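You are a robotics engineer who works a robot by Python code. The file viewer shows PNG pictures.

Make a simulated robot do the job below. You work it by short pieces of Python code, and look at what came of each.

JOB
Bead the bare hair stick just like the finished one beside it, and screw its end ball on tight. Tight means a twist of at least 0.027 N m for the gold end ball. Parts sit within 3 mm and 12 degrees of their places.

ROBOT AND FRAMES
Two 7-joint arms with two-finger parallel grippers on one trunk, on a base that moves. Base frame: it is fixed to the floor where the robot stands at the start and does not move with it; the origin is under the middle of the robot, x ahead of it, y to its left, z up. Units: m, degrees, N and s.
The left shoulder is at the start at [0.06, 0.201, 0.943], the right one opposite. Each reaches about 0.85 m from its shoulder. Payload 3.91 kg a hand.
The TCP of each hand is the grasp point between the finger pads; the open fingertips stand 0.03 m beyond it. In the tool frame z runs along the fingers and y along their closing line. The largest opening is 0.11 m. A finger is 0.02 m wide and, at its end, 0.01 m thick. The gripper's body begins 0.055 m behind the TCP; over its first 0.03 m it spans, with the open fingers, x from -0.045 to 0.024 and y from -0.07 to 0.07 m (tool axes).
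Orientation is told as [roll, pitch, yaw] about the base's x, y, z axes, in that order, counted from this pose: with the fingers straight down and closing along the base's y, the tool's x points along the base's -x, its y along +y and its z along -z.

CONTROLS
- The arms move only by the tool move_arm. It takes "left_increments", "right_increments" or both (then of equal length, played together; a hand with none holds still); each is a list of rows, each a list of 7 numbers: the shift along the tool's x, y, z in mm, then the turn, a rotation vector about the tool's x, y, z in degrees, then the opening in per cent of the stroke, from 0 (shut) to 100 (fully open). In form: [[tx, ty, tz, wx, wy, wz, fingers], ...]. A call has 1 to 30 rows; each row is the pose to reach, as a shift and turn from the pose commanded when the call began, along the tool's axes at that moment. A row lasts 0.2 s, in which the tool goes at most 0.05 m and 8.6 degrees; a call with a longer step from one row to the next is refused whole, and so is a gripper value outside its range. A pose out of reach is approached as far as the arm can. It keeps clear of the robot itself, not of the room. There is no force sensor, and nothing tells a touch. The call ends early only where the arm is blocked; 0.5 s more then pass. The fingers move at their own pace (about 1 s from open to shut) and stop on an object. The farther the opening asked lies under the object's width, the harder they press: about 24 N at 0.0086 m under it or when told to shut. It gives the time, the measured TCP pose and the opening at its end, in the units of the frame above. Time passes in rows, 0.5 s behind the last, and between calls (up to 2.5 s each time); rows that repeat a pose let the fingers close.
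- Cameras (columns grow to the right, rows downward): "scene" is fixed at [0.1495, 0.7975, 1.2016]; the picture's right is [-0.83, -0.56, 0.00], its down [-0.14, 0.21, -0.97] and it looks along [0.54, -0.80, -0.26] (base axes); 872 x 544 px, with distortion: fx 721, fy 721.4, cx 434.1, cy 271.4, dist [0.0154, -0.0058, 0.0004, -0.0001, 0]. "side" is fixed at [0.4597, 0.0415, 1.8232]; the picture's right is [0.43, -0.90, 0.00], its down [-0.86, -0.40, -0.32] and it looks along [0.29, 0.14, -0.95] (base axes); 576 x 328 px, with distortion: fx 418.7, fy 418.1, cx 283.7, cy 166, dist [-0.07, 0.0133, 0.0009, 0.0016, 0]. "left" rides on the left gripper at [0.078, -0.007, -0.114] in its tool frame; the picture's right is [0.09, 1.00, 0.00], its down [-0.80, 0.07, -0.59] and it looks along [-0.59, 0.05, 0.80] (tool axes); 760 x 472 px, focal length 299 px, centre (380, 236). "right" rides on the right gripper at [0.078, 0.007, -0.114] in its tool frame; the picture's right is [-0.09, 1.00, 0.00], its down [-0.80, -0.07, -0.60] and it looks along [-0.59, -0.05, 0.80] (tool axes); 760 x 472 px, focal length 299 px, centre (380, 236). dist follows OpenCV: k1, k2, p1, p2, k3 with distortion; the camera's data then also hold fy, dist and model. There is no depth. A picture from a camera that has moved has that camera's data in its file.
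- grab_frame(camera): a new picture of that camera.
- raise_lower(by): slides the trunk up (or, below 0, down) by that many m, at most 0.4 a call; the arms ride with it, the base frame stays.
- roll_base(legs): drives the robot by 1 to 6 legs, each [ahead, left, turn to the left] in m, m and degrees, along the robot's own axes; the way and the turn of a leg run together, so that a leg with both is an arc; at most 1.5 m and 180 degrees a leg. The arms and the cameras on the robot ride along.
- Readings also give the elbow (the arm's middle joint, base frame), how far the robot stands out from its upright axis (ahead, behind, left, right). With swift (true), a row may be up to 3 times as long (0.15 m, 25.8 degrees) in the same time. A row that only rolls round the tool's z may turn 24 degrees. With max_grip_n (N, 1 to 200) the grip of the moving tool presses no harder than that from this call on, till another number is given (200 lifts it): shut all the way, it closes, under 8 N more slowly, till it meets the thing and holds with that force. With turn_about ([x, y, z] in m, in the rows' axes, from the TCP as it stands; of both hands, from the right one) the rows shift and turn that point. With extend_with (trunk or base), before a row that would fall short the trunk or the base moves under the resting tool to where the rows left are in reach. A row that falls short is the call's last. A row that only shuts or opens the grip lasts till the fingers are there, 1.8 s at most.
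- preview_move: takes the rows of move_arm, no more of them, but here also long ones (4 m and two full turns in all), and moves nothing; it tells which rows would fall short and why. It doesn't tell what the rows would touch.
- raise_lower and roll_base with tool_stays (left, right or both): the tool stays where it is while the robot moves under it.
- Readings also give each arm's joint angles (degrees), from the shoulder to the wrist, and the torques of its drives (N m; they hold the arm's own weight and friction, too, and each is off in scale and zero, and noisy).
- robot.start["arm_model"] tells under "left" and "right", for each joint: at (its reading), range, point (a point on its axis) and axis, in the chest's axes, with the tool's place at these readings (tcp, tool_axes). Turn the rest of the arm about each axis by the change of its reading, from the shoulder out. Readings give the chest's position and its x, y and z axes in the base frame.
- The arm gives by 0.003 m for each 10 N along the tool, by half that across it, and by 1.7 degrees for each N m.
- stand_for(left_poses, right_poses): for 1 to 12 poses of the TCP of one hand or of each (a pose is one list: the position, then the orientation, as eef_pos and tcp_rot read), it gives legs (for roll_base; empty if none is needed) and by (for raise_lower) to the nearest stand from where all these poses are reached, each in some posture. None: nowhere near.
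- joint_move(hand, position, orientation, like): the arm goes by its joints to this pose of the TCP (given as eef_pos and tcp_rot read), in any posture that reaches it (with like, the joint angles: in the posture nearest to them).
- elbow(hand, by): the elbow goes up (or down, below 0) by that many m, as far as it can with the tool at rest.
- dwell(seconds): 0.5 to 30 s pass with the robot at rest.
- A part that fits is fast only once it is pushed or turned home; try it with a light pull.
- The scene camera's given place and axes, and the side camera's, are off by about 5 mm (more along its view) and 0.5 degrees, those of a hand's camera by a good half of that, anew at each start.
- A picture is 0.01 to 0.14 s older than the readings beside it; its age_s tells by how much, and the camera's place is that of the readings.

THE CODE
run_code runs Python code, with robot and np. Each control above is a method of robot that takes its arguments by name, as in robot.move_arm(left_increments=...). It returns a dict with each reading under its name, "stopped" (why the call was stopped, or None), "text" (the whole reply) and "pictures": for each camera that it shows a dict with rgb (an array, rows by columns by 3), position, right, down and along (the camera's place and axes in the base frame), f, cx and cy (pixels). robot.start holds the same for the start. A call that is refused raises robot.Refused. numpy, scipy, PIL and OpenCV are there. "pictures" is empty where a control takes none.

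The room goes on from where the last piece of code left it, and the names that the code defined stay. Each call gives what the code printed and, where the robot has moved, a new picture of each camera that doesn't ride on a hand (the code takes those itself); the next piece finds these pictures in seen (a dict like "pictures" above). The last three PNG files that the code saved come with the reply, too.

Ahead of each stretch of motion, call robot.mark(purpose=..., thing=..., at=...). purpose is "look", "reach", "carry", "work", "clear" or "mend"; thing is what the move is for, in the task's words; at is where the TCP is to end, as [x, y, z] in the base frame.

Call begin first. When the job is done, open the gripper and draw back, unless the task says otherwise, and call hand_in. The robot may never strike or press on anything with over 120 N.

Request:
begin()

```text
The code runs in /workdir/runs/start0.
clock: 0.0
left_eef_pos: [0.393, 0.2087, 1.1929]
left_tcp_rot: [-0.1, 0.1, -0.1]
left_finger_gap: 0.1099
left_joint angles: [-30.8, 11.8, -8.9, 59.7, -18.6, 115.2, 15.0]
left_joint torques: [-3.16, -5.55, 1.55, -5.5, -0.06, 0.18, -0.03]
left_elbow: [0.1182, 0.2829, 1.266]
right_eef_pos: [0.3689, -0.0796, 1.1391]
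right_tcp_rot: [0.0, 0.1, 0.0]
right_finger_gap: 0.1101
right_joint angles: [-23.3, 15.5, 21.6, 73.8, -20.5, 105.5, 41.8]
right_joint torques: [-4.4, -6.37, 1.38, -5.52, -0.11, 0.03, -0.04]
right_elbow: [0.1411, -0.2788, 1.2605]
trunk travel left (down, up): [-0.387, 0.203]
robot x, y, heading: [-0.0008, 0.0001, 0.0]
stands out: [0.441, 0.287, 0.353, 0.36]
chest position: [0.0016, 0.001, 0.9435]
chest axes: [[1.0, 0.0, -0.0014], [0.0, 1.0, -0.0002], [0.0014, 0.0002, 1.0]]
at 0 s; pictures: scene, side
```

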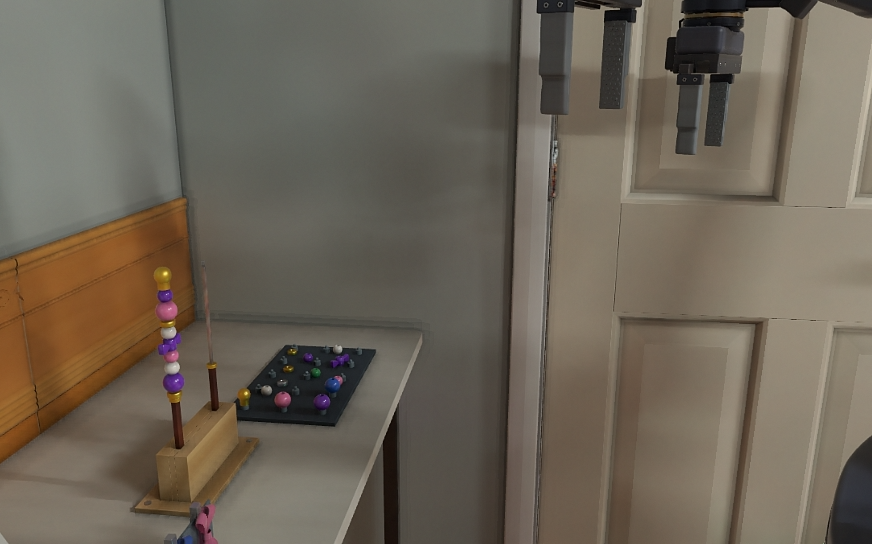

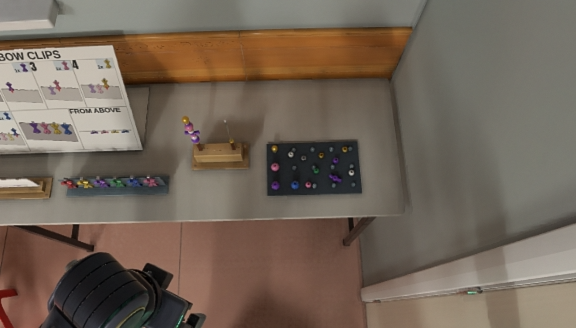

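```python
import numpy as np, cv2
from PIL import Image
print(robot.start.keys())
print(robot.start['text'])
print(robot.start['arm_model'])
P=robot.start['pictures']
for k,v in P.items():
    print(k,{a:b for a,b in v.items() if a!='rgb'})
def crop(rgb,box,s,name):
    x0,y0,x1,y1=box
    im=cv2.resize(rgb[y0:y1,x0:x1],None,fx=s,fy=s,interpolation=cv2.INTER_CUBIC)
    Image.fromarray(im).save(name)
crop(P['scene']['rgb'],(120,240,400,530),4,'a.png')
crop(P['side']['rgb'],(170,100,380,210),6,'b.png')
l=robot.grab_frame(camera='left'); r=robot.grab_frame(camera='right')
print(l.keys())
Image.fromarray(np.vstack([l['pictures']['left']['rgb'],r['pictures']['right']['rgb']])).save('c.png')
```

```text
dict_keys(['stopped', 'text', 'clock', 'left_eef_pos', 'left_tcp_rot', 'left_finger_gap', 'left_joint angles', 'left_joint torques', 'left_elbow', 'right_eef_pos', 'right_tcp_rot', 'right_finger_gap', 'right_joint angles', 'right_joint torques', 'right_elbow', 'trunk travel left (down, up)', 'robot x, y, heading', 'stands out', 'chest position', 'chest axes', 'pictures', 'arm_model'])
clock: 0.0
left_eef_pos: [0.393, 0.2087, 1.1929]
left_tcp_rot: [-0.1, 0.1, -0.1]
left_finger_gap: 0.1099
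left_joint angles: [-30.8, 11.8, -8.9, 59.7, -18.6, 115.2, 15.0]
left_joint torques: [-3.16, -5.55, 1.55, -5.5, -0.06, 0.18, -0.03]
left_elbow: [0.1182, 0.2829, 1.266]
right_eef_pos: [0.3689, -0.0796, 1.1391]
right_tcp_rot: [0.0, 0.1, 0.0]
right_finger_gap: 0.1101
right_joint angles: [-23.3, 15.5, 21.6, 73.8, -20.5, 105.5, 41.8]
right_joint torques: [-4.4, -6.37, 1.38, -5.52, -0.11, 0.03, -0.04]
right_elbow: [0.1411, -0.2788, 1.2605]
trunk travel left (down, up): [-0.387, 0.203]
robot x, y, heading: [-0.0008, 0.0001, 0.0]
stands out: [0.441, 0.287, 0.353, 0.36]
chest position: [0.0016, 0.001, 0.9435]
chest axes: [[1.0, 0.0, -0.0014], [0.0, 1.0, -0.0002], [0.0014, 0.0002, 1.0]]
{'left': {'at': [-30.8, 11.79, -8.86, 59.68, -18.57, 115.17, 15.0], 'range': [[-129.0, 129.0], [-84.0, 118.0], [-147.0, 147.0], [2.0, 152.0], [-164.0, 164.0], [-115.0, 115.0], [-172.0, 172.0]], 'point': [[0.0589, 0.1461, -0.1508], [0.0587, 0.2012, 0.0003], [0.0763, 0.2253, 0.0973], [0.1176, 0.2814, 0.3234], [0.2047, 0.258, 0.366], [0.39, 0.2083, 0.4567], [0.3902, 0.2083, 0.3867]], 'axis': [[-0.0013, 0.3427, 0.9395], [0.5124, 0.807, -0.2937], [-0.1742, -0.2372, -0.9557], [0.3768, 0.8807, -0.2872], [-0.8733, 0.2343, -0.4272], [0.2588, 0.9659, 0.0007], [-0.0022, -0.0002, 1.0]], 'slides': [False, False, False, False, False, False, False], 'tcp': [0.3905, 0.2083, 0.2517], 'tool_axes': [[-1.0, 0.0, -0.0022], [0.0, 1.0, 0.0002], [0.0022, 0.0002, -1.0]]}, 'right': {'at': [-23.32, 15.46, 21.55, 73.77, -20.46, 105.48, 41.75], 'range': [[-129.0, 129.0], [-84.0, 118.0], [-147.0, 147.0], [2.0, 152.0], [-164.0, 164.0], [-115.0, 115.0], [-172.0, 172.0]], 'point': [[0.0589, -0.1464, -0.1509], [0.0587, -0.2016, 0.0003], [0.0834, -0.2251, 0.0958], [0.141, -0.2799, 0.3186], [0.2127, -0.2158, 0.3454], [0.3652, -0.0798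, 0.4024], [0.3654, -0.0798, 0.3324]], 'axis': [[0.0013, 0.3431, -0.9393], [-0.3963, 0.8626, 0.3145], [0.2435, -0.2316, 0.9419], [-0.6939, 0.637, 0.336], [0.7188, 0.6413, 0.2685], [-0.6656, 0.7463, -0.0008], [0.0018, 0.0005, -1.0]], 'slides': [False, False, False, False, False, False, False], 'tcp': [0.3656, -0.0797, 0.1974], 'tool_axes': [[-1.0, 0.0004, -0.0018], [0.0004, 1.0, 0.0005], [0.0018, 0.0005, -1.0]]}}
scene {'position': array([0.1495, 0.7975, 1.2016]), 'right': array([-0.8315, -0.5556,  0.    ]), 'down': array([-0.1429,  0.2138, -0.9664]), 'along': array([ 0.5369, -0.8035, -0.2572]), 'f': 721.0, 'cx': 434.1, 'cy': 271.4, 'fy': 721.4, 'dist': array([ 0.0154, -0.0058,  0.0004, -0.0001,  0.    ]), 'model': 'radial', 'age_s': 0.102}
right {'position': array([ 0.2924, -0.0733,  1.2529]), 'right': array([ 8.810e-02,  9.961e-01, -2.000e-04]), 'down': array([ 0.8002, -0.0707,  0.5955]), 'along': array([ 0.5932, -0.0527, -0.8033]), 'f': 298.7, 'cx': 380.0, 'cy': 236.0, 'age_s': 0.082}
left {'position': array([0.3151, 0.2016, 1.3076]), 'right': array([-8.820e-02,  9.961e-01, -1.000e-04]), 'down': array([0.8012, 0.071 , 0.5941]), 'along': array([ 0.5919,  0.0523, -0.8043]), 'f': 298.7, 'cx': 380.0, 'cy': 236.0, 'age_s': 0.109}
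side {'position': array([0.4597, 0.0415, 1.8232]), 'right': array([ 0.427 , -0.9042,  0.    ]), 'down': array([-0.8552, -0.4038, -0.3249]), 'along': array([ 0.2938,  0.1387, -0.9458]), 'f': 418.7, 'cx': 283.7, 'cy': 166.0, 'fy': 418.1, 'dist': array([-0.07  ,  0.0133,  0.0009,  0.0016,  0.    ]), 'model': 'radial', 'age_s': 0.107}
dict_keys(['stopped', 'text', 'taken', 'pictures'])
at 0 s; pictures: a.png, b.png, c.png
```

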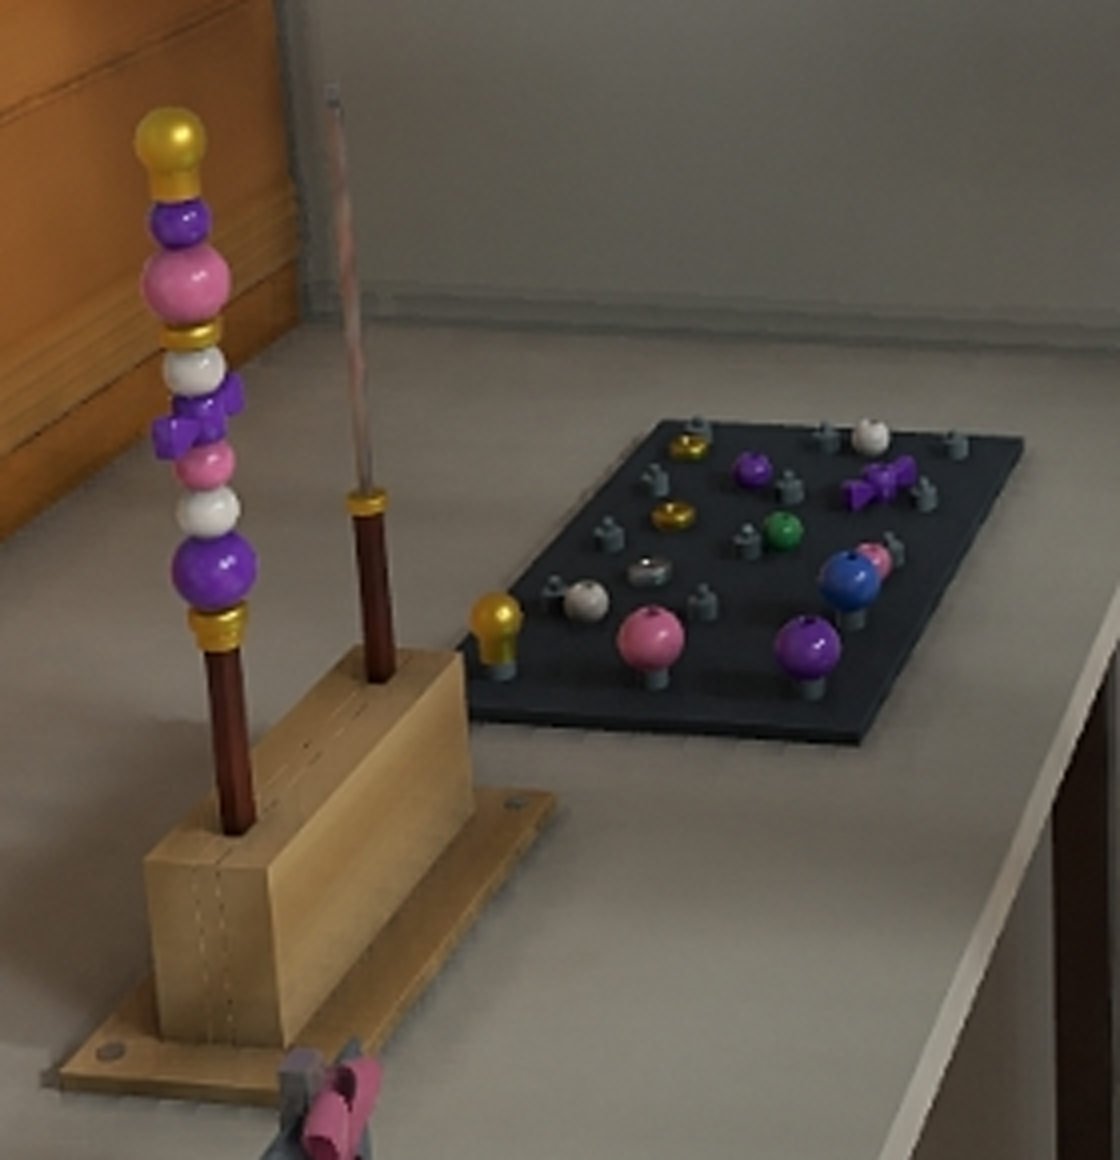

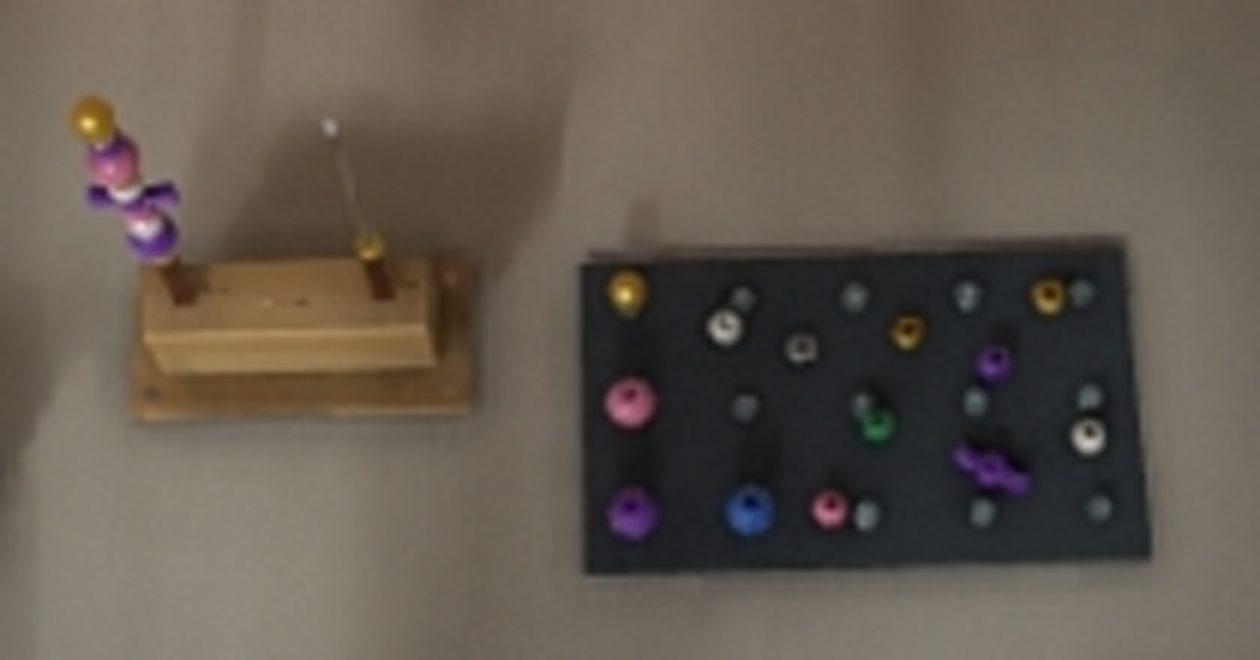

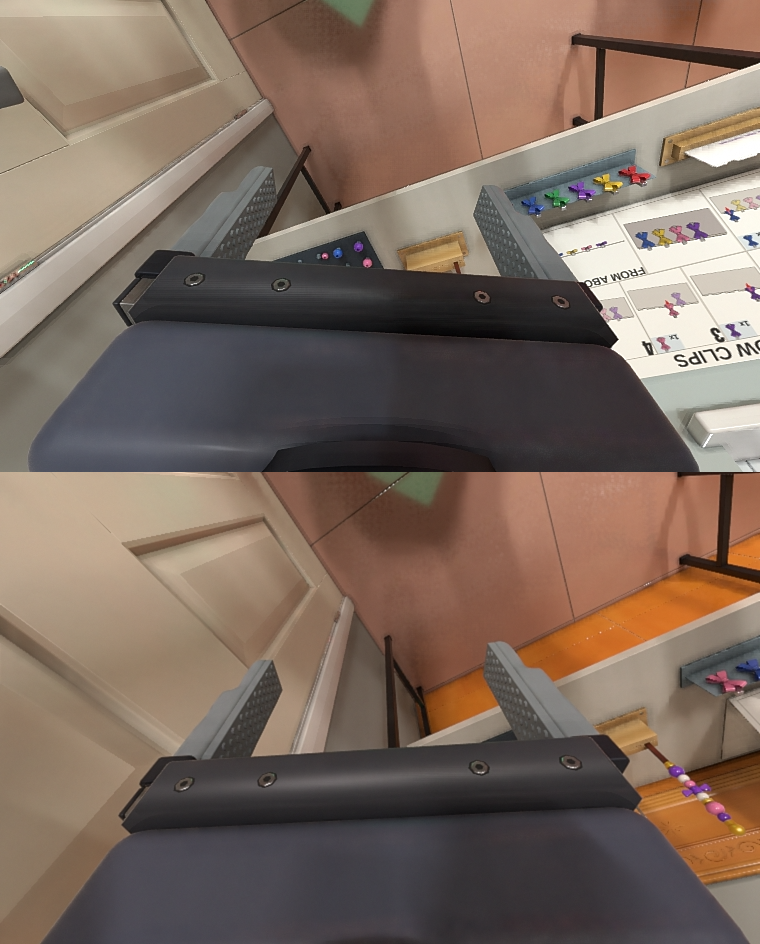

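```python
def ray(c,u,v):
    if 'dist' in c and c.get('dist') is not None:
        K=np.array([[c['f'],0,c['cx']],[0,c.get('fy',c['f']),c['cy']],[0,0,1]])
        x,y=cv2.undistortPoints(np.array([[[u,v]]],float),K,np.array(c['dist']))[0,0]
    else:
        x=(u-c['cx'])/c['f'];y=(v-c['cy'])/c['f']
    d=np.array(c['right'])*x+np.array(c['down'])*y+np.array(c['along'])
    return np.array(c['position']),d/np.linalg.norm(d)
def proj(c,p):
    d=np.array(p)-c['position']
    x,y,z=d@c['right'],d@c['down'],d@c['along']
    x/=z;y/=z
    if 'dist' in c and c.get('dist') is not None:
        k1,k2,p1,p2,k3=c['dist'];r2=x*x+y*y
        q=1+k1*r2+k2*r2*r2+k3*r2**3
        x,y=x*q+2*p1*x*y+p2*(r2+2*x*x),y*q+p1*(r2+2*y*y)+2*p2*x*y
    return np.array([c['cx']+c['f']*x,c['cy']+c.get('fy',c['f'])*y])
def tri(rays):
    A=np.zeros((3,3));b=np.zeros(3)
    for o,d in rays:
        M=np.eye(3)-np.outer(d,d);A+=M;b+=M@o
    p=np.linalg.solve(A,b)
    return p,[np.linalg.norm(np.cross(p-o,d)) for o,d in rays]
def onz(c,u,v,z):
    o,d=ray(c,u,v);return o+d*(z-o[2])/d[2]
sc=lambda x,y:(120+(x+.5)/4-.5,240+(y+.5)/4-.5)
sd=lambda x,y:(170+(x+.5)/6-.5,100+(y+.5)/6-.5)
pts={'ref ball':((171,142),(93,118)),'tip':((333,92),(330,127)),'collar':((367,500),(369,245)),'bare base':((381,678),(382,293)),'ref base':((238,828),(182,298)),
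'ball':((497,616),(627,292)),'Bpink':((651,638),(631,402)),'Bpurple':((807,648),(632,512)),'Bblue':((850,580),(749,509)),
'white1':((586,601),(724,327)),'silver':((649,571),(801,348)),'gold1':((673,516),(907,331)),'gold2':((689,448),(1049,296)),'purple':((753,470),(994,363)),
'green':((782,531),(877,424)),'white2':((870,437),(1088,436)),'pink':((872,562),(829,508)),'bow':((880,483),(991,469)),
'mat_fl':((860,735),(587,573)),'mat_fr':((1024,438),(1151,557)),'mat_br':((662,421),(1123,250)),'refbow':((199,417),(133,196)),
'blk_fl':((268,868),(146,333)),'blk_fr':((461,655),(433,325))}
est={}
for k,(a,b) in pts.items():
    p,e=tri([ray(P['scene'],*sc(*a)),ray(P['side'],*sd(*b))]);est[k]=p
    print(k,p.round(4),np.round(e,4))
crop(P['scene']['rgb'],(140,255,230,420),7,'a.png')
crop(P['scene']['rgb'],(230,335,385,430),8,'b.png')
```

```text
ref ball [0.7172 0.3958 1.0233] [0.0045 0.0045]
tip [0.7531 0.3211 1.0146] [0.0047 0.0047]
collar [0.7544 0.3208 0.9006] [0.0041 0.0041]
bare base [0.754  0.3214 0.8483] [0.004 0.004]
ref base [0.7165 0.3967 0.848 ] [0.0043 0.0043]
ball [0.8077 0.2342 0.8202] [0.0039 0.0039]
Bpink [0.7646 0.2114 0.8152] [0.0035 0.0035]
Bpurple [0.7205 0.1895 0.815 ] [0.0028 0.0028]
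Bblue [0.742  0.1456 0.8164] [0.0026 0.0026]
white1 [0.815  0.1913 0.8076] [0.0035 0.0035]
silver [0.8213 0.1574 0.8043] [0.0032 0.0032]
gold1 [0.848  0.1191 0.8049] [0.0033 0.0033]
gold2 [0.889  0.0696 0.8057] [0.0032 0.0032]
purple [0.8484 0.0787 0.809 ] [0.0027 0.0027]
green [0.8021 0.1131 0.808 ] [0.0028 0.0028]
white2 [0.8351 0.0295 0.8089] [0.0027 0.0027]
pink [0.759 0.116 0.808] [0.0024 0.0024]
bow [0.8037 0.0608 0.8081] [0.0021 0.0021]
mat_fl [0.6927 0.1976 0.7968] [0.0027 0.0027]
mat_fr [ 0.7984 -0.0156  0.8022] [0.0018 0.0018]
mat_br [0.9244 0.0485 0.8023] [0.0032 0.0032]
refbow [0.7171 0.3955 0.9554] [0.0046 0.0046]
blk_fl [0.6968 0.4033 0.8463] [0.0042 0.0042]
blk_fr [0.751  0.296  0.8461] [0.004 0.004]
at 0 s; pictures: a.png, b.png
```

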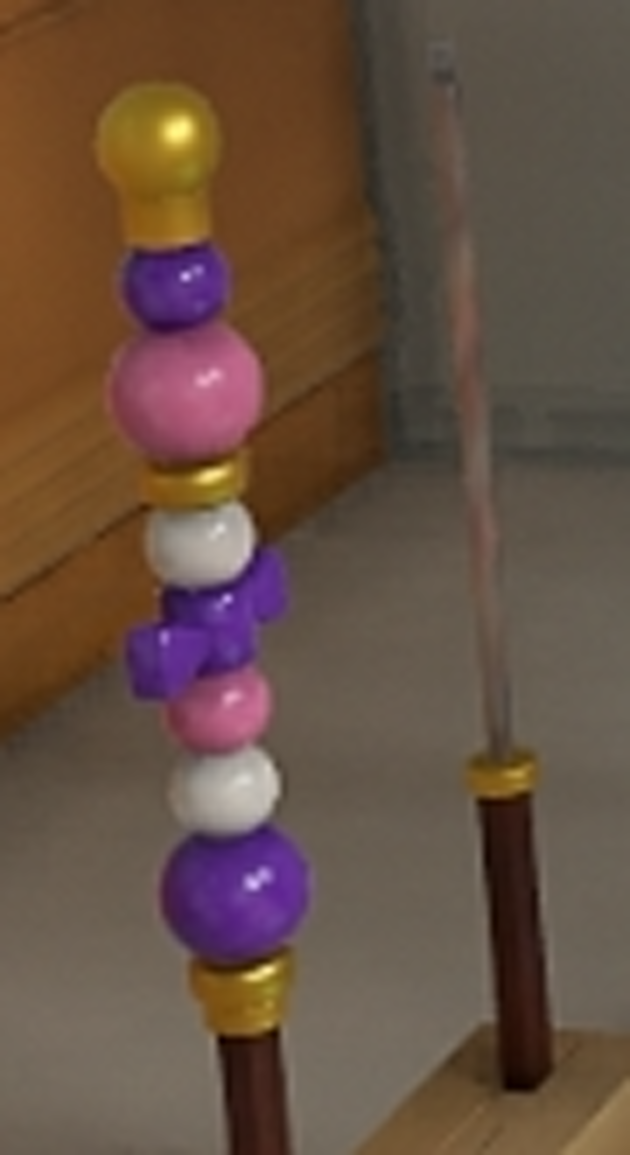

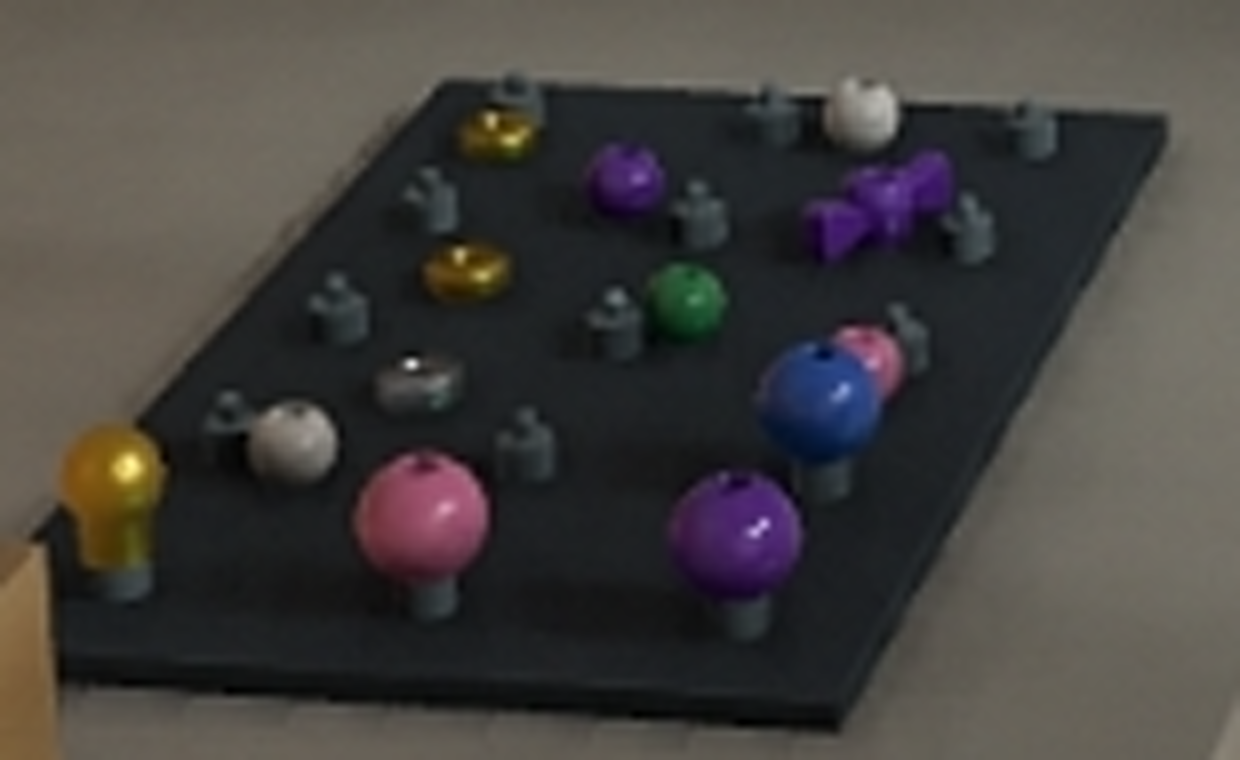

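```python
from scipy.spatial.transform import Rotation as Rot
p,e=tri([ray(P['scene'],422,333),ray(P['side'],404,214)]);print('corner',p,e)
zt=0.795
a=onz(P['side'],0,225,zt);b=onz(P['side'],404,214,zt);print(a,b,np.degrees(np.arctan2(*(a-b)[[1,0]]))-90)
a2=onz(P['scene'],338,540,zt);b2=onz(P['scene'],422,333,zt);print(a2,b2,np.degrees(np.arctan2(*(a2-b2)[[1,0]]))-90)
d=est['ref base']-est['bare base'];print(np.degrees(np.arctan2(d[1],d[0]))-90,np.linalg.norm(d))
TH=np.radians(26.4)
U=np.array([np.cos(TH),np.sin(TH),0]);V=np.array([-np.sin(TH),np.cos(TH),0]);Z=np.array([0,0,1.])
uv=lambda p:np.array([p@U,p@V,p[2]]).round(4)
for k,v in est.items():print(k,uv(v))
print('edge',uv(a),uv(b))
print('back',uv(onz(P['side'],390,80,zt)),uv(onz(P['side'],150,85,zt)))
print('door frame floor',uv(onz(P['side'],365,285,0)),uv(onz(P['side'],362,328,0)))
print('poster',uv(onz(P['side'],143,150,zt)),uv(onz(P['side'],112,45,1.0)))
print('legs',uv(onz(P['side'],346,244,0)),uv(onz(P['side'],92,248,0)))
Rl=l['pictures']['left'];Rr=r['pictures']['right']
print('door floor via hand',uv(onz(Rr,350,125,0)),uv(onz(Rr,300,50,0)),uv(onz(Rl,272,105,0)),uv(onz(Rl,210,10,0)))
print('leg',uv(onz(Rr,388,166,0)),uv(onz(Rl,575,40,0)))
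Image.fromarray(cv2.resize(P['side']['rgb'],None,fx=2.5,fy=2.5,interpolation=cv2.INTER_CUBIC)).save('a.png')
import inspect
print([m for m in dir(robot) if not m.startswith('_')])
```

```text
corner [ 0.79465135 -0.13466454  0.79355223] [np.float64(0.0016445146135558083), np.float64(0.0016445146135558872)]
[0.32426923 0.78195918 0.795     ] [ 0.79269609 -0.13519157  0.795     ] 27.055282150566768
[0.54179987 0.36831224 0.795     ] [ 0.7942292  -0.13122991  0.795     ] 26.808445926625296
26.50181711685393 0.08410027787078271
ref ball [0.8184 0.0357 1.0233]
tip [ 0.8173 -0.0473  1.0146]
collar [ 0.8184 -0.048   0.9006]
bare base [ 0.8183 -0.0474  0.8483]
ref base [0.8182 0.0367 0.848 ]
ball [ 0.8276 -0.1494  0.8202]
Bpink [ 0.7789 -0.1506  0.8152]
Bpurple [ 0.7296 -0.1506  0.815 ]
Bblue [ 0.7293 -0.1995  0.8164]
white1 [ 0.8151 -0.191   0.8076]
silver [ 0.8056 -0.2242  0.8043]
gold1 [ 0.8125 -0.2704  0.8049]
gold2 [ 0.8272 -0.3329  0.8057]
purple [ 0.7949 -0.3068  0.809 ]
green [ 0.7687 -0.2553  0.808 ]
white2 [ 0.7611 -0.3449  0.8089]
pink [ 0.7314 -0.2336  0.808 ]
bow [ 0.7469 -0.3029  0.8081]
mat_fl [ 0.7083 -0.131   0.7968]
mat_fr [ 0.7082 -0.369   0.8022]
mat_br [ 0.8496 -0.3676  0.8023]
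refbow [0.8182 0.0354 0.9554]
blk_fl [0.8034 0.0514 0.8463]
blk_fr [ 0.8043 -0.0688  0.8461]
edge [0.6381 0.5562 0.795 ] [ 0.6499 -0.4736  0.795 ]
back [ 1.0339 -0.4782  0.795 ] [1.0323 0.1976 0.795 ]
door frame floor [ 0.5181 -0.5119  0.    ] [ 0.3464 -0.4866  0.    ]
poster [0.8358 0.1987 0.795 ] [1.0233 0.2266 1.    ]
legs [ 0.6928 -0.4427  0.    ] [0.6923 0.6698 0.    ]
door floor via hand [ 0.4749 -0.4902  0.    ] [ 0.1668 -0.4928  0.    ] [ 0.4864 -0.4811  0.    ] [ 0.1419 -0.5071  0.    ]
leg [ 0.7094 -0.448   0.    ] [0.6997 0.6797 0.    ]
['Refused', 'start']
at 0 s; pictures: a.png
```

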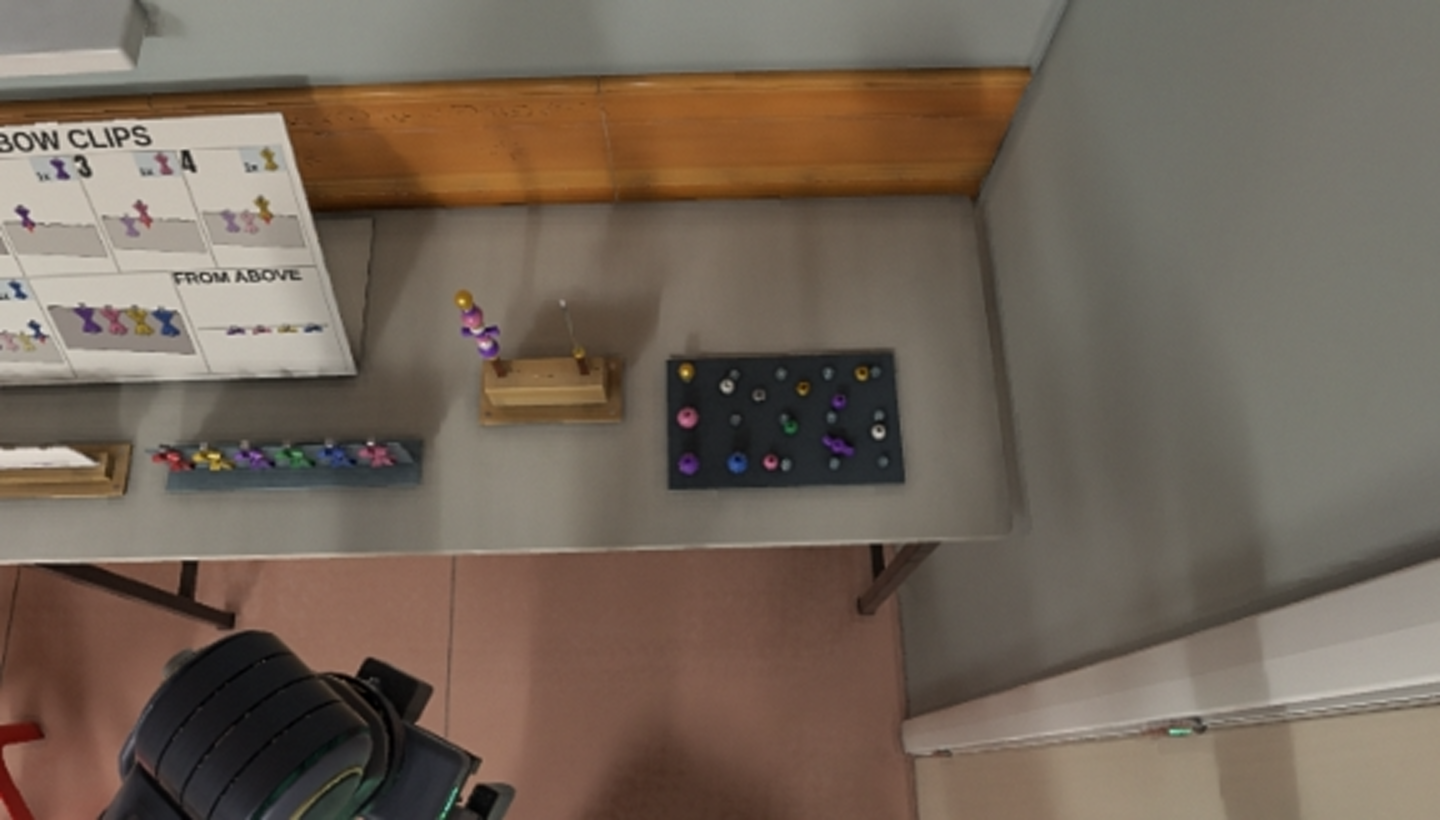

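```python
from scipy.optimize import least_squares
AM=robot.start['arm_model']
def fk(hand,q):
    m=AM[hand];R=np.eye(3);t=np.zeros(3);pts=[]
    for i in range(7):
        ax=np.array(m['axis'][i]);ax/=np.linalg.norm(ax);p=np.array(m['point'][i])
        pts.append(R@p+t)
        Ri=Rot.from_rotvec(ax*np.radians(q[i]-m['at'][i])).as_matrix()
        t=R@(p-Ri@p)+t;R=R@Ri
    return R@np.array(m['tcp'])+t,R@np.array(m['tool_axes']).T,pts
R0=np.diag([-1.,1,-1])
def Rm(rpy):return Rot.from_euler('xyz',rpy,degrees=True).as_matrix()@R0
def ik(hand,p,R,q0):
    rg=np.array(AM[hand]['range']);q0=np.clip(q0,rg[:,0]+.1,rg[:,1]-.1)
    def f(q):
        a,B,_=fk(hand,q)
        return np.r_[(a-p)*1000,Rot.from_matrix(B@R.T).as_rotvec()*500,(q-q0)*0.01]
    s=least_squares(f,q0,bounds=(rg[:,0],rg[:,1]))
    return s.x,np.linalg.norm(s.fun[:6])
q0=np.array(AM['right']['at'])
for ub,vb,dz in [(0.28,0.02,0),(0.28,0.02,0.1),(0.30,0.02,0.1)]:
    print(ub,vb,dz)
    for nm,(u,v,z) in {'tip':(0.818,-0.047,1.07),'low':(0.818,-0.047,0.97),'gold2':(0.827,-0.333,0.83),'Bpurple':(0.73,-0.15,0.84),'white2':(0.761,-0.345,0.83)}.items():
        q,e=ik('right',np.array([u-ub,v-vb,z-0.9435-dz]),Rm([0,0,0]),q0)
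        print('  ',nm,q.round(0),round(e,2),(fk('right',q)[2][3]+[ub,vb,0.9435+dz]).round(3))
poses=[[0.753,0.321,1.08,0,0,26.5],[0.889,0.07,0.83,0,0,26.5],[0.72,0.19,0.83,0,0,26.5]]
print(robot.stand_for(right_poses=poses)['text'])
```

```text
0.28 0.02 0
   tip [-20.  42.  17.  46. -29. 103.  29.] 0.0 [ 0.553 -0.195  1.205]
   low [-15.  42.  16.  65. -28.  85.  33.] 0.0 [ 0.556 -0.215  1.2  ]
   gold2 [ 20.  40.  12.  74. -30.  66.   1.] 0.0 [ 0.542 -0.34   1.162]
   Bpurple [  0.  30.  12. 103. -32.  56.  31.] 0.0 [ 0.507 -0.282  1.219]
   white2 [ 23.  30.   9.  90. -28.  59.  -0.] 0.0 [ 0.494 -0.343  1.197]
0.28 0.02 0.1
   tip [-15.  42.  16.  65. -28.  85.  33.] 0.0 [ 0.556 -0.215  1.3  ]
   low [-11.  46.  15.  75. -31.  70.  35.] 0.0 [ 0.579 -0.218  1.279]
   gold2 [ 23.  49.  11.  76. -35.  54.   4.] 0.0 [ 0.574 -0.352  1.216]
   Bpurple [  2.  42.   9. 106. -41.  42.  37.] 0.0 [ 0.564 -0.276  1.277]
   white2 [ 27.  41.  10.  92. -36.  47.   5.] 0.0 [ 0.535 -0.364  1.25 ]
0.3 0.02 0.1
   tip [-15.  39.  17.  70. -28.  83.  34.] 0.0 [ 0.562 -0.223  1.31 ]
   low [-11.  44.  15.  81. -31.  68.  37.] 0.0 [ 0.587 -0.223  1.289]
   gold2 [ 24.  47.  11.  82. -35.  52.   5.] 0.0 [ 0.583 -0.355  1.228]
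   Bpurple [  2.  40.   8. 110. -42.  40.  39.] 0.0 [ 0.576 -0.277  1.285]
   white2 [ 28.  39.   9.  96. -36.  44.   5.] 0.0 [ 0.545 -0.364  1.259]
legs: [[0.375, 0.15, 0.0]]
by: 0.2
at 0 s; pictures: scene, side
```

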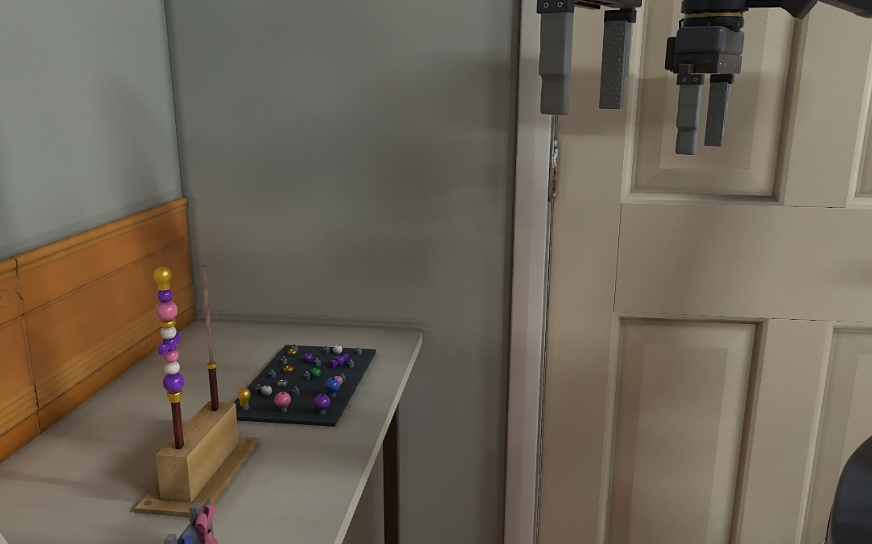

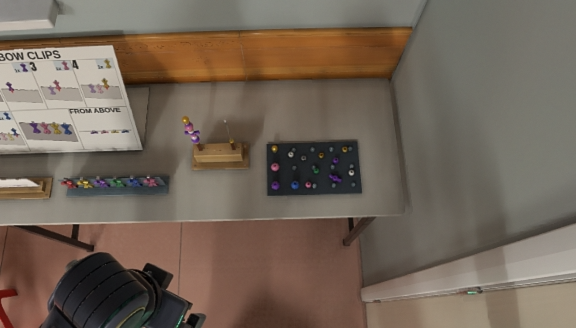

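```python
robot.mark(purpose='reach',thing='beads on the tray',at=[0.625,0.245,1.139])
res=robot.roll_base(legs=[[0.290,0.0885,26.5]])
print(res['text'])
FR=[]  # log of hand pictures
def snap(tag,cam='right'):
    g=robot.grab_frame(camera=cam)['pictures'][cam]
    g=dict(g);g['tag']=tag;g['res']={k:v for k,v in res.items() if k not in('pictures','text')};g['cam']=cam
    FR.append(g);return g
g=snap('stand');gl=snap('standL','left')
Image.fromarray(np.vstack([gl['rgb'],g['rgb']])).save('c.png')
print(uv(np.array(res['right_eef_pos'])),uv(np.array(res['left_eef_pos'])))
```

```text
clock: 2.4
left_eef_pos: [0.523, 0.5122, 1.1934]
left_tcp_rot: [-0.1, 0.1, 26.0]
left_finger_gap: 0.1099
left_joint angles: [-30.7, 11.8, -8.9, 59.7, -18.5, 115.2, 14.9]
left_joint torques: [-2.89, -5.5, 1.34, -5.64, -0.02, 0.19, -0.05]
left_elbow: [0.2468, 0.4541, 1.2683]
right_eef_pos: [0.6281, 0.2411, 1.1385]
right_tcp_rot: [0.0, 0.1, 26.1]
right_finger_gap: 0.1101
right_joint angles: [-23.3, 15.5, 21.5, 73.7, -20.5, 105.5, 41.7]
right_joint torques: [-4.26, -6.23, 1.24, -5.79, -0.1, 0.04, -0.04]
right_elbow: [0.5146, -0.0378, 1.2618]
trunk travel left (down, up): [-0.387, 0.203]
robot x, y, heading: [0.2608, 0.1491, 26.1]
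stands out: [0.442, 0.287, 0.353, 0.36]
chest position: [0.2627, 0.1514, 0.9432]
chest axes: [[0.8986, 0.4389, -0.0016], [-0.4389, 0.8986, -0.0002], [0.0013, 0.0009, 1.0]]
[ 0.6698 -0.0633  1.1385] [0.6962 0.2262 1.1934]
at 2 s; pictures: scene, side, c.png
```

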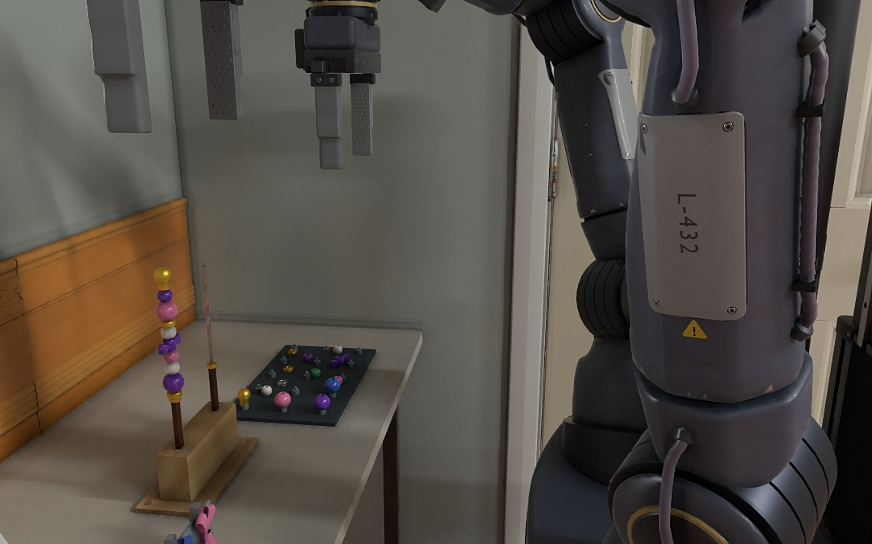

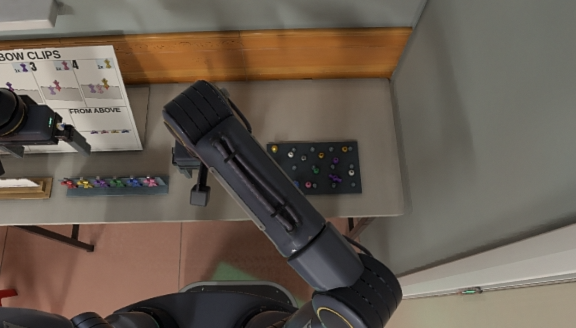

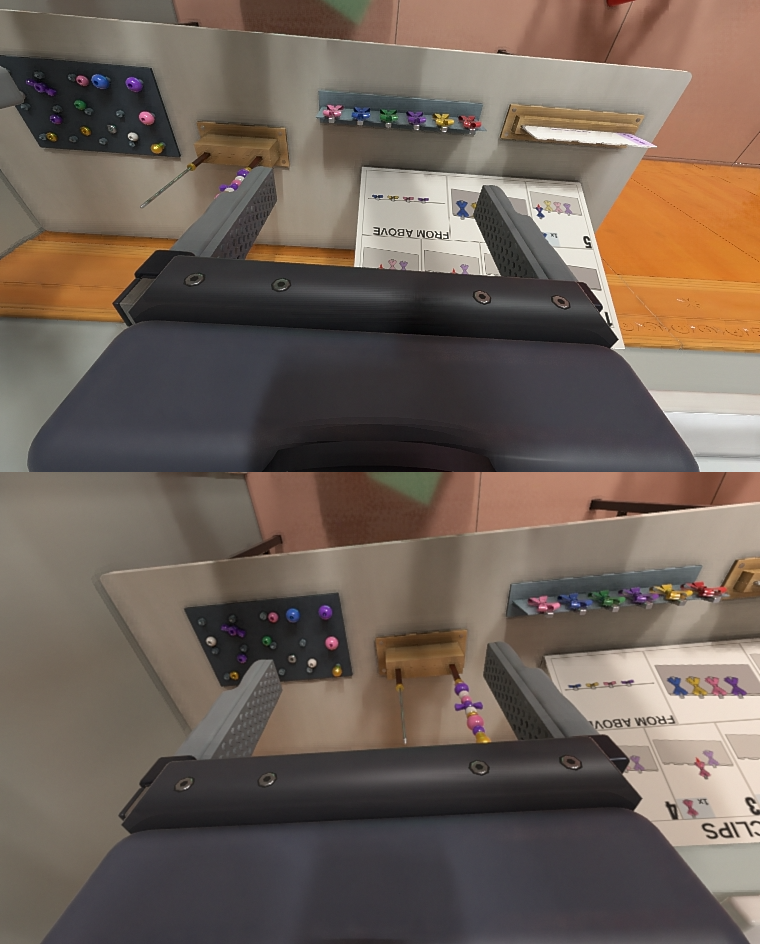

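```python
from scipy.spatial.transform import Slerp
def W(u,v,z):return U*u+V*v+Z*z
def RY(psi):return Rm([0,0,26.4+psi])
def meas(r=None,hand='right'):
    r=r or res
    return np.array(r[hand+'_eef_pos']),Rm(r[hand+'_tcp_rot'])
CMD={'p':meas()[0],'R':meas()[1],'g':100.}
def rows_for(poses):
    out=[]
    for p,R,g in poses:
        d=CMD['R'].T@(p-CMD['p'])*1000
        w=np.degrees(Rot.from_matrix(CMD['R'].T@R).as_rotvec())
        out.append([*map(float,d),*map(float,w),float(g)])
    return out
def send(poses,**kw):
    global res
    rows=rows_for(poses)
    res=robot.move_arm(right_increments=rows,**kw)
    CMD['p'],CMD['R'],CMD['g']=poses[-1]
    p,R=meas()
    print('t',res['clock'],'stopped',res['stopped'],'uvz',uv(p),'err mm',(uv(p-CMD['p'])*1000).round(1),'rot',res['right_tcp_rot'],'gap',res['right_finger_gap'],'q',res['right_joint angles'])
    return res
def ease(n):
    t=np.arange(1,n+1)/n
    return 0.5*t+0.5*(t*t*(3-2*t)) if n>2 else t
def bez(ctrl,s):
    c=[np.array(x,float) for x in ctrl]
    while len(c)>1:c=[a*(1-s)+b*s for a,b in zip(c[:-1],c[1:])]
    return c[0]
def path(ctrl,R1=None,g=None,step=0.035,n=None,start=None,rspan=(0,1),gspan=(0,0.01)):
    p0,Ra,g0=start or (CMD['p'],CMD['R'],CMD['g'])
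    R1=Ra if R1 is None else R1; g=g0 if g is None else g
    c=[p0]+list(ctrl)
    ss=np.linspace(0,1,200);pp=np.array([bez(c,s) for s in ss])
    L=np.r_[0,np.cumsum(np.linalg.norm(np.diff(pp,axis=0),axis=1))]
    ang=np.degrees(Rot.from_matrix(Ra.T@R1).magnitude())
    if n is None:n=int(max(1,np.ceil(L[-1]/step),np.ceil(ang/6.5/(rspan[1]-rspan[0]))))
    sl=Slerp([0,1],Rot.from_matrix([Ra,R1]));out=[]
    for e in ease(n):
        p=np.array([np.interp(e*L[-1],L,pp[:,i]) for i in range(3)]) if L[-1]>1e-9 else p0.copy()
        a=np.clip((e-rspan[0])/(rspan[1]-rspan[0]),0,1)
        out.append((p,sl(a).as_matrix(),g if e>=gspan[1] else g0))
    return out
def G(mm):return mm/110*100
tgt=W(0.8125,-0.2704,0.92)
robot.mark(purpose='reach',thing='gold spacer bead',at=W(0.8125,-0.2704,0.832).tolist())
ps=path([W(0.76,-0.26,1.08),tgt],RY(15),G(28))
send(ps)
g=snap('over gold1')
print({k:v for k,v in g.items() if k not in('rgb','res')})
print(res['text'])
Image.fromarray(cv2.resize(g['rgb'][:300,100:660],None,fx=2.5,fy=2.5,interpolation=cv2.INTER_CUBIC)).save('c.png')
```

```text
t 5.6 stopped None uvz [ 0.8102 -0.2696  0.9236] err mm [-2.3  0.8  3.6] rot [0.2, 0.1, 41.4] gap 0.0285 q [7.5, 27.4, 8.2, 81.0, -24.8, 73.5, -8.0]
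{'position': array([0.7836, 0.0726, 1.0367]), 'right': array([-0.5915,  0.8063,  0.0037]), 'down': array([0.6506, 0.4745, 0.5929]), 'along': array([ 0.4763,  0.3531, -0.8052]), 'f': 298.7, 'cx': 380.0, 'cy': 236.0, 'age_s': 0.107, 'tag': 'over gold1', 'cam': 'right'}
clock: 5.6
left_eef_pos: [0.5232, 0.5105, 1.1934]
left_tcp_rot: [-0.1, 0.1, 26.0]
left_finger_gap: 0.1099
left_joint angles: [-30.8, 11.7, -8.9, 59.8, -18.6, 115.2, 15.0]
left_joint torques: [-3.19, -5.32, 1.4, -5.49, -0.02, 0.15, -0.01]
left_elbow: [0.2448, 0.4566, 1.2655]
right_eef_pos: [0.8456, 0.1188, 0.9236]
right_tcp_rot: [0.2, 0.1, 41.4]
right_finger_gap: 0.0285
right_joint angles: [7.5, 27.4, 8.2, 81.0, -24.8, 73.5, -8.0]
right_joint torques: [-7.08, -11.65, 1.54, -5.25, -0.1, 0.08, 0.0]
right_elbow: [0.5959, -0.0466, 1.2181]
right joints allow a turn about the tool's z of: [240.0, -180.0]
trunk travel left (down, up): [-0.387, 0.203]
robot x, y, heading: [0.2607, 0.149, 26.1]
stands out: [0.56, 0.287, 0.353, 0.39]
chest position: [0.2628, 0.151, 0.9432]
chest axes: [[0.8987, 0.4387, -0.0017], [-0.4387, 0.8987, 0.0002], [0.0016, 0.0006, 1.0]]
at 6 s; pictures: scene, side, c.png
```

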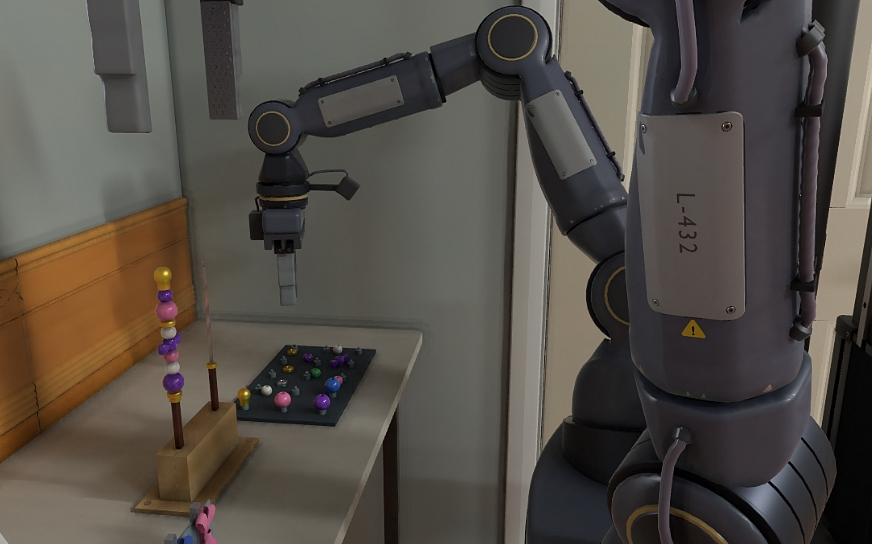

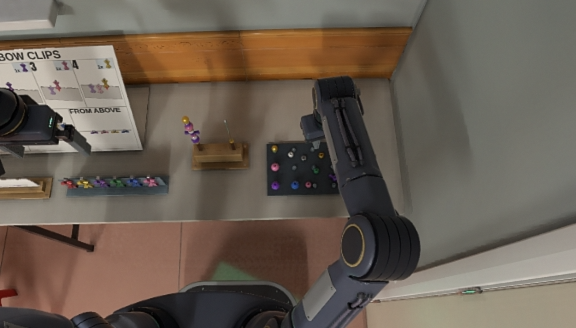

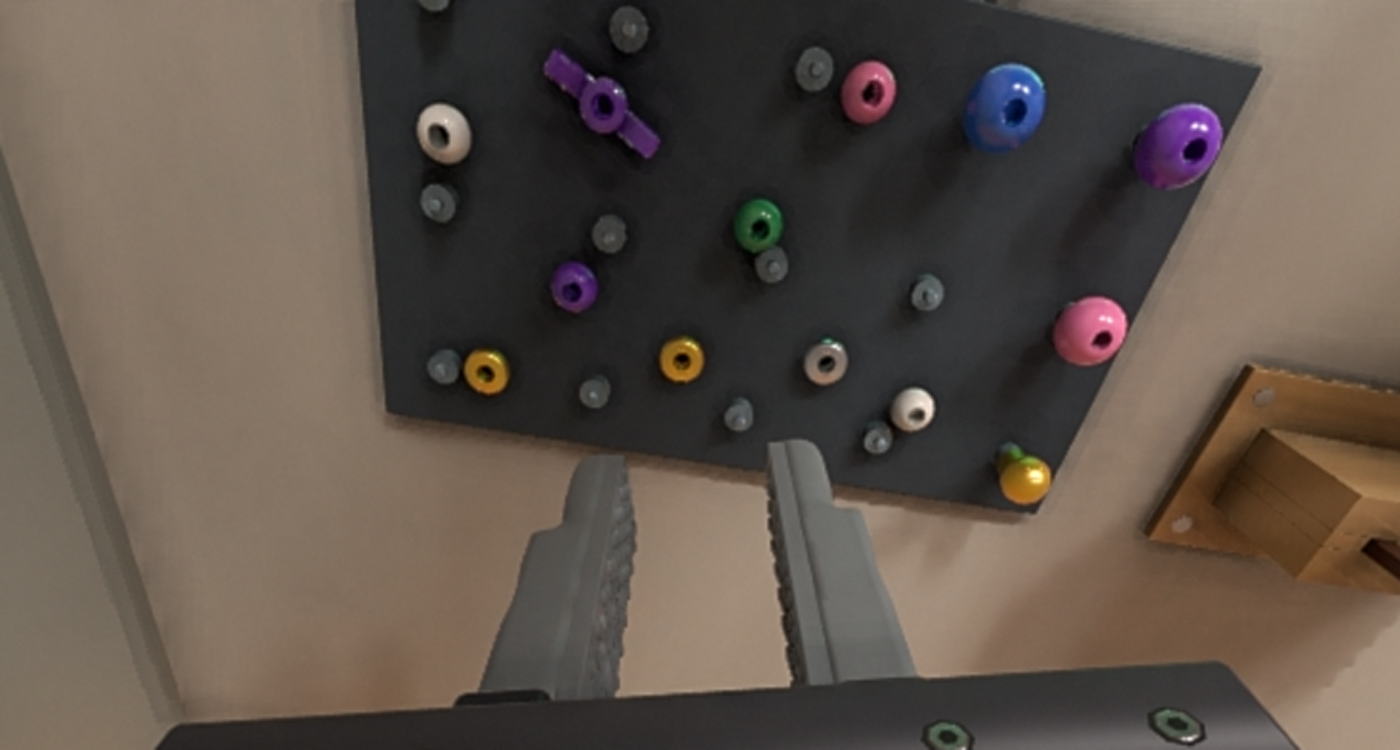

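```python
gf=robot.grab_frame(camera='right');print(gf['text'],gf['taken'])
g=snap('over gold1 b')
print({k:v for k,v in g.items() if k not in('rgb','res')})
for f in [P['right'],FR[0],FR[2]]:
    rr=f.get('res',robot.start)
    p,R=meas(rr)
    print(R.T@(f['position']-p),R.T@f['right'],R.T@f['down'],R.T@f['along'])
print(robot.preview_move(right_increments=[[0,0,0,0,0,0,G(28)]])['text'])
crop(g['rgb'],(230,0,640,230),3.5,'c.png')
```

```text
taken 
{'position': array([0.7836, 0.0726, 1.0367]), 'right': array([-0.5915,  0.8063,  0.0037]), 'down': array([0.6506, 0.4745, 0.5929]), 'along': array([ 0.4763,  0.3531, -0.8052]), 'f': 298.7, 'cx': 380.0, 'cy': 236.0, 'age_s': 0.107, 'tag': 'over gold1 b', 'cam': 'right'}
[ 0.0766985   0.0063     -0.11366631] [-8.81002149e-02  9.96100000e-01  4.62362663e-05] [-0.79915944 -0.0707     -0.5968957 ] [-0.59460112 -0.0527      0.80226345]
[ 0.07659543  0.00680389 -0.11356649] [-8.92789401e-02  9.95986570e-01  8.44180219e-04] [-0.80151415 -0.07134828 -0.59359981] [-0.59119731 -0.05353132  0.80466939]
[ 0.07725677  0.00674049 -0.11294249] [-8.95184653e-02  9.95987917e-01 -3.79600672e-04] [-0.80077872 -0.07224686 -0.59455434] [-0.59219156 -0.05292539  0.80398781]
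every row is in reach
at 6 s; pictures: scene, side, c.png
```

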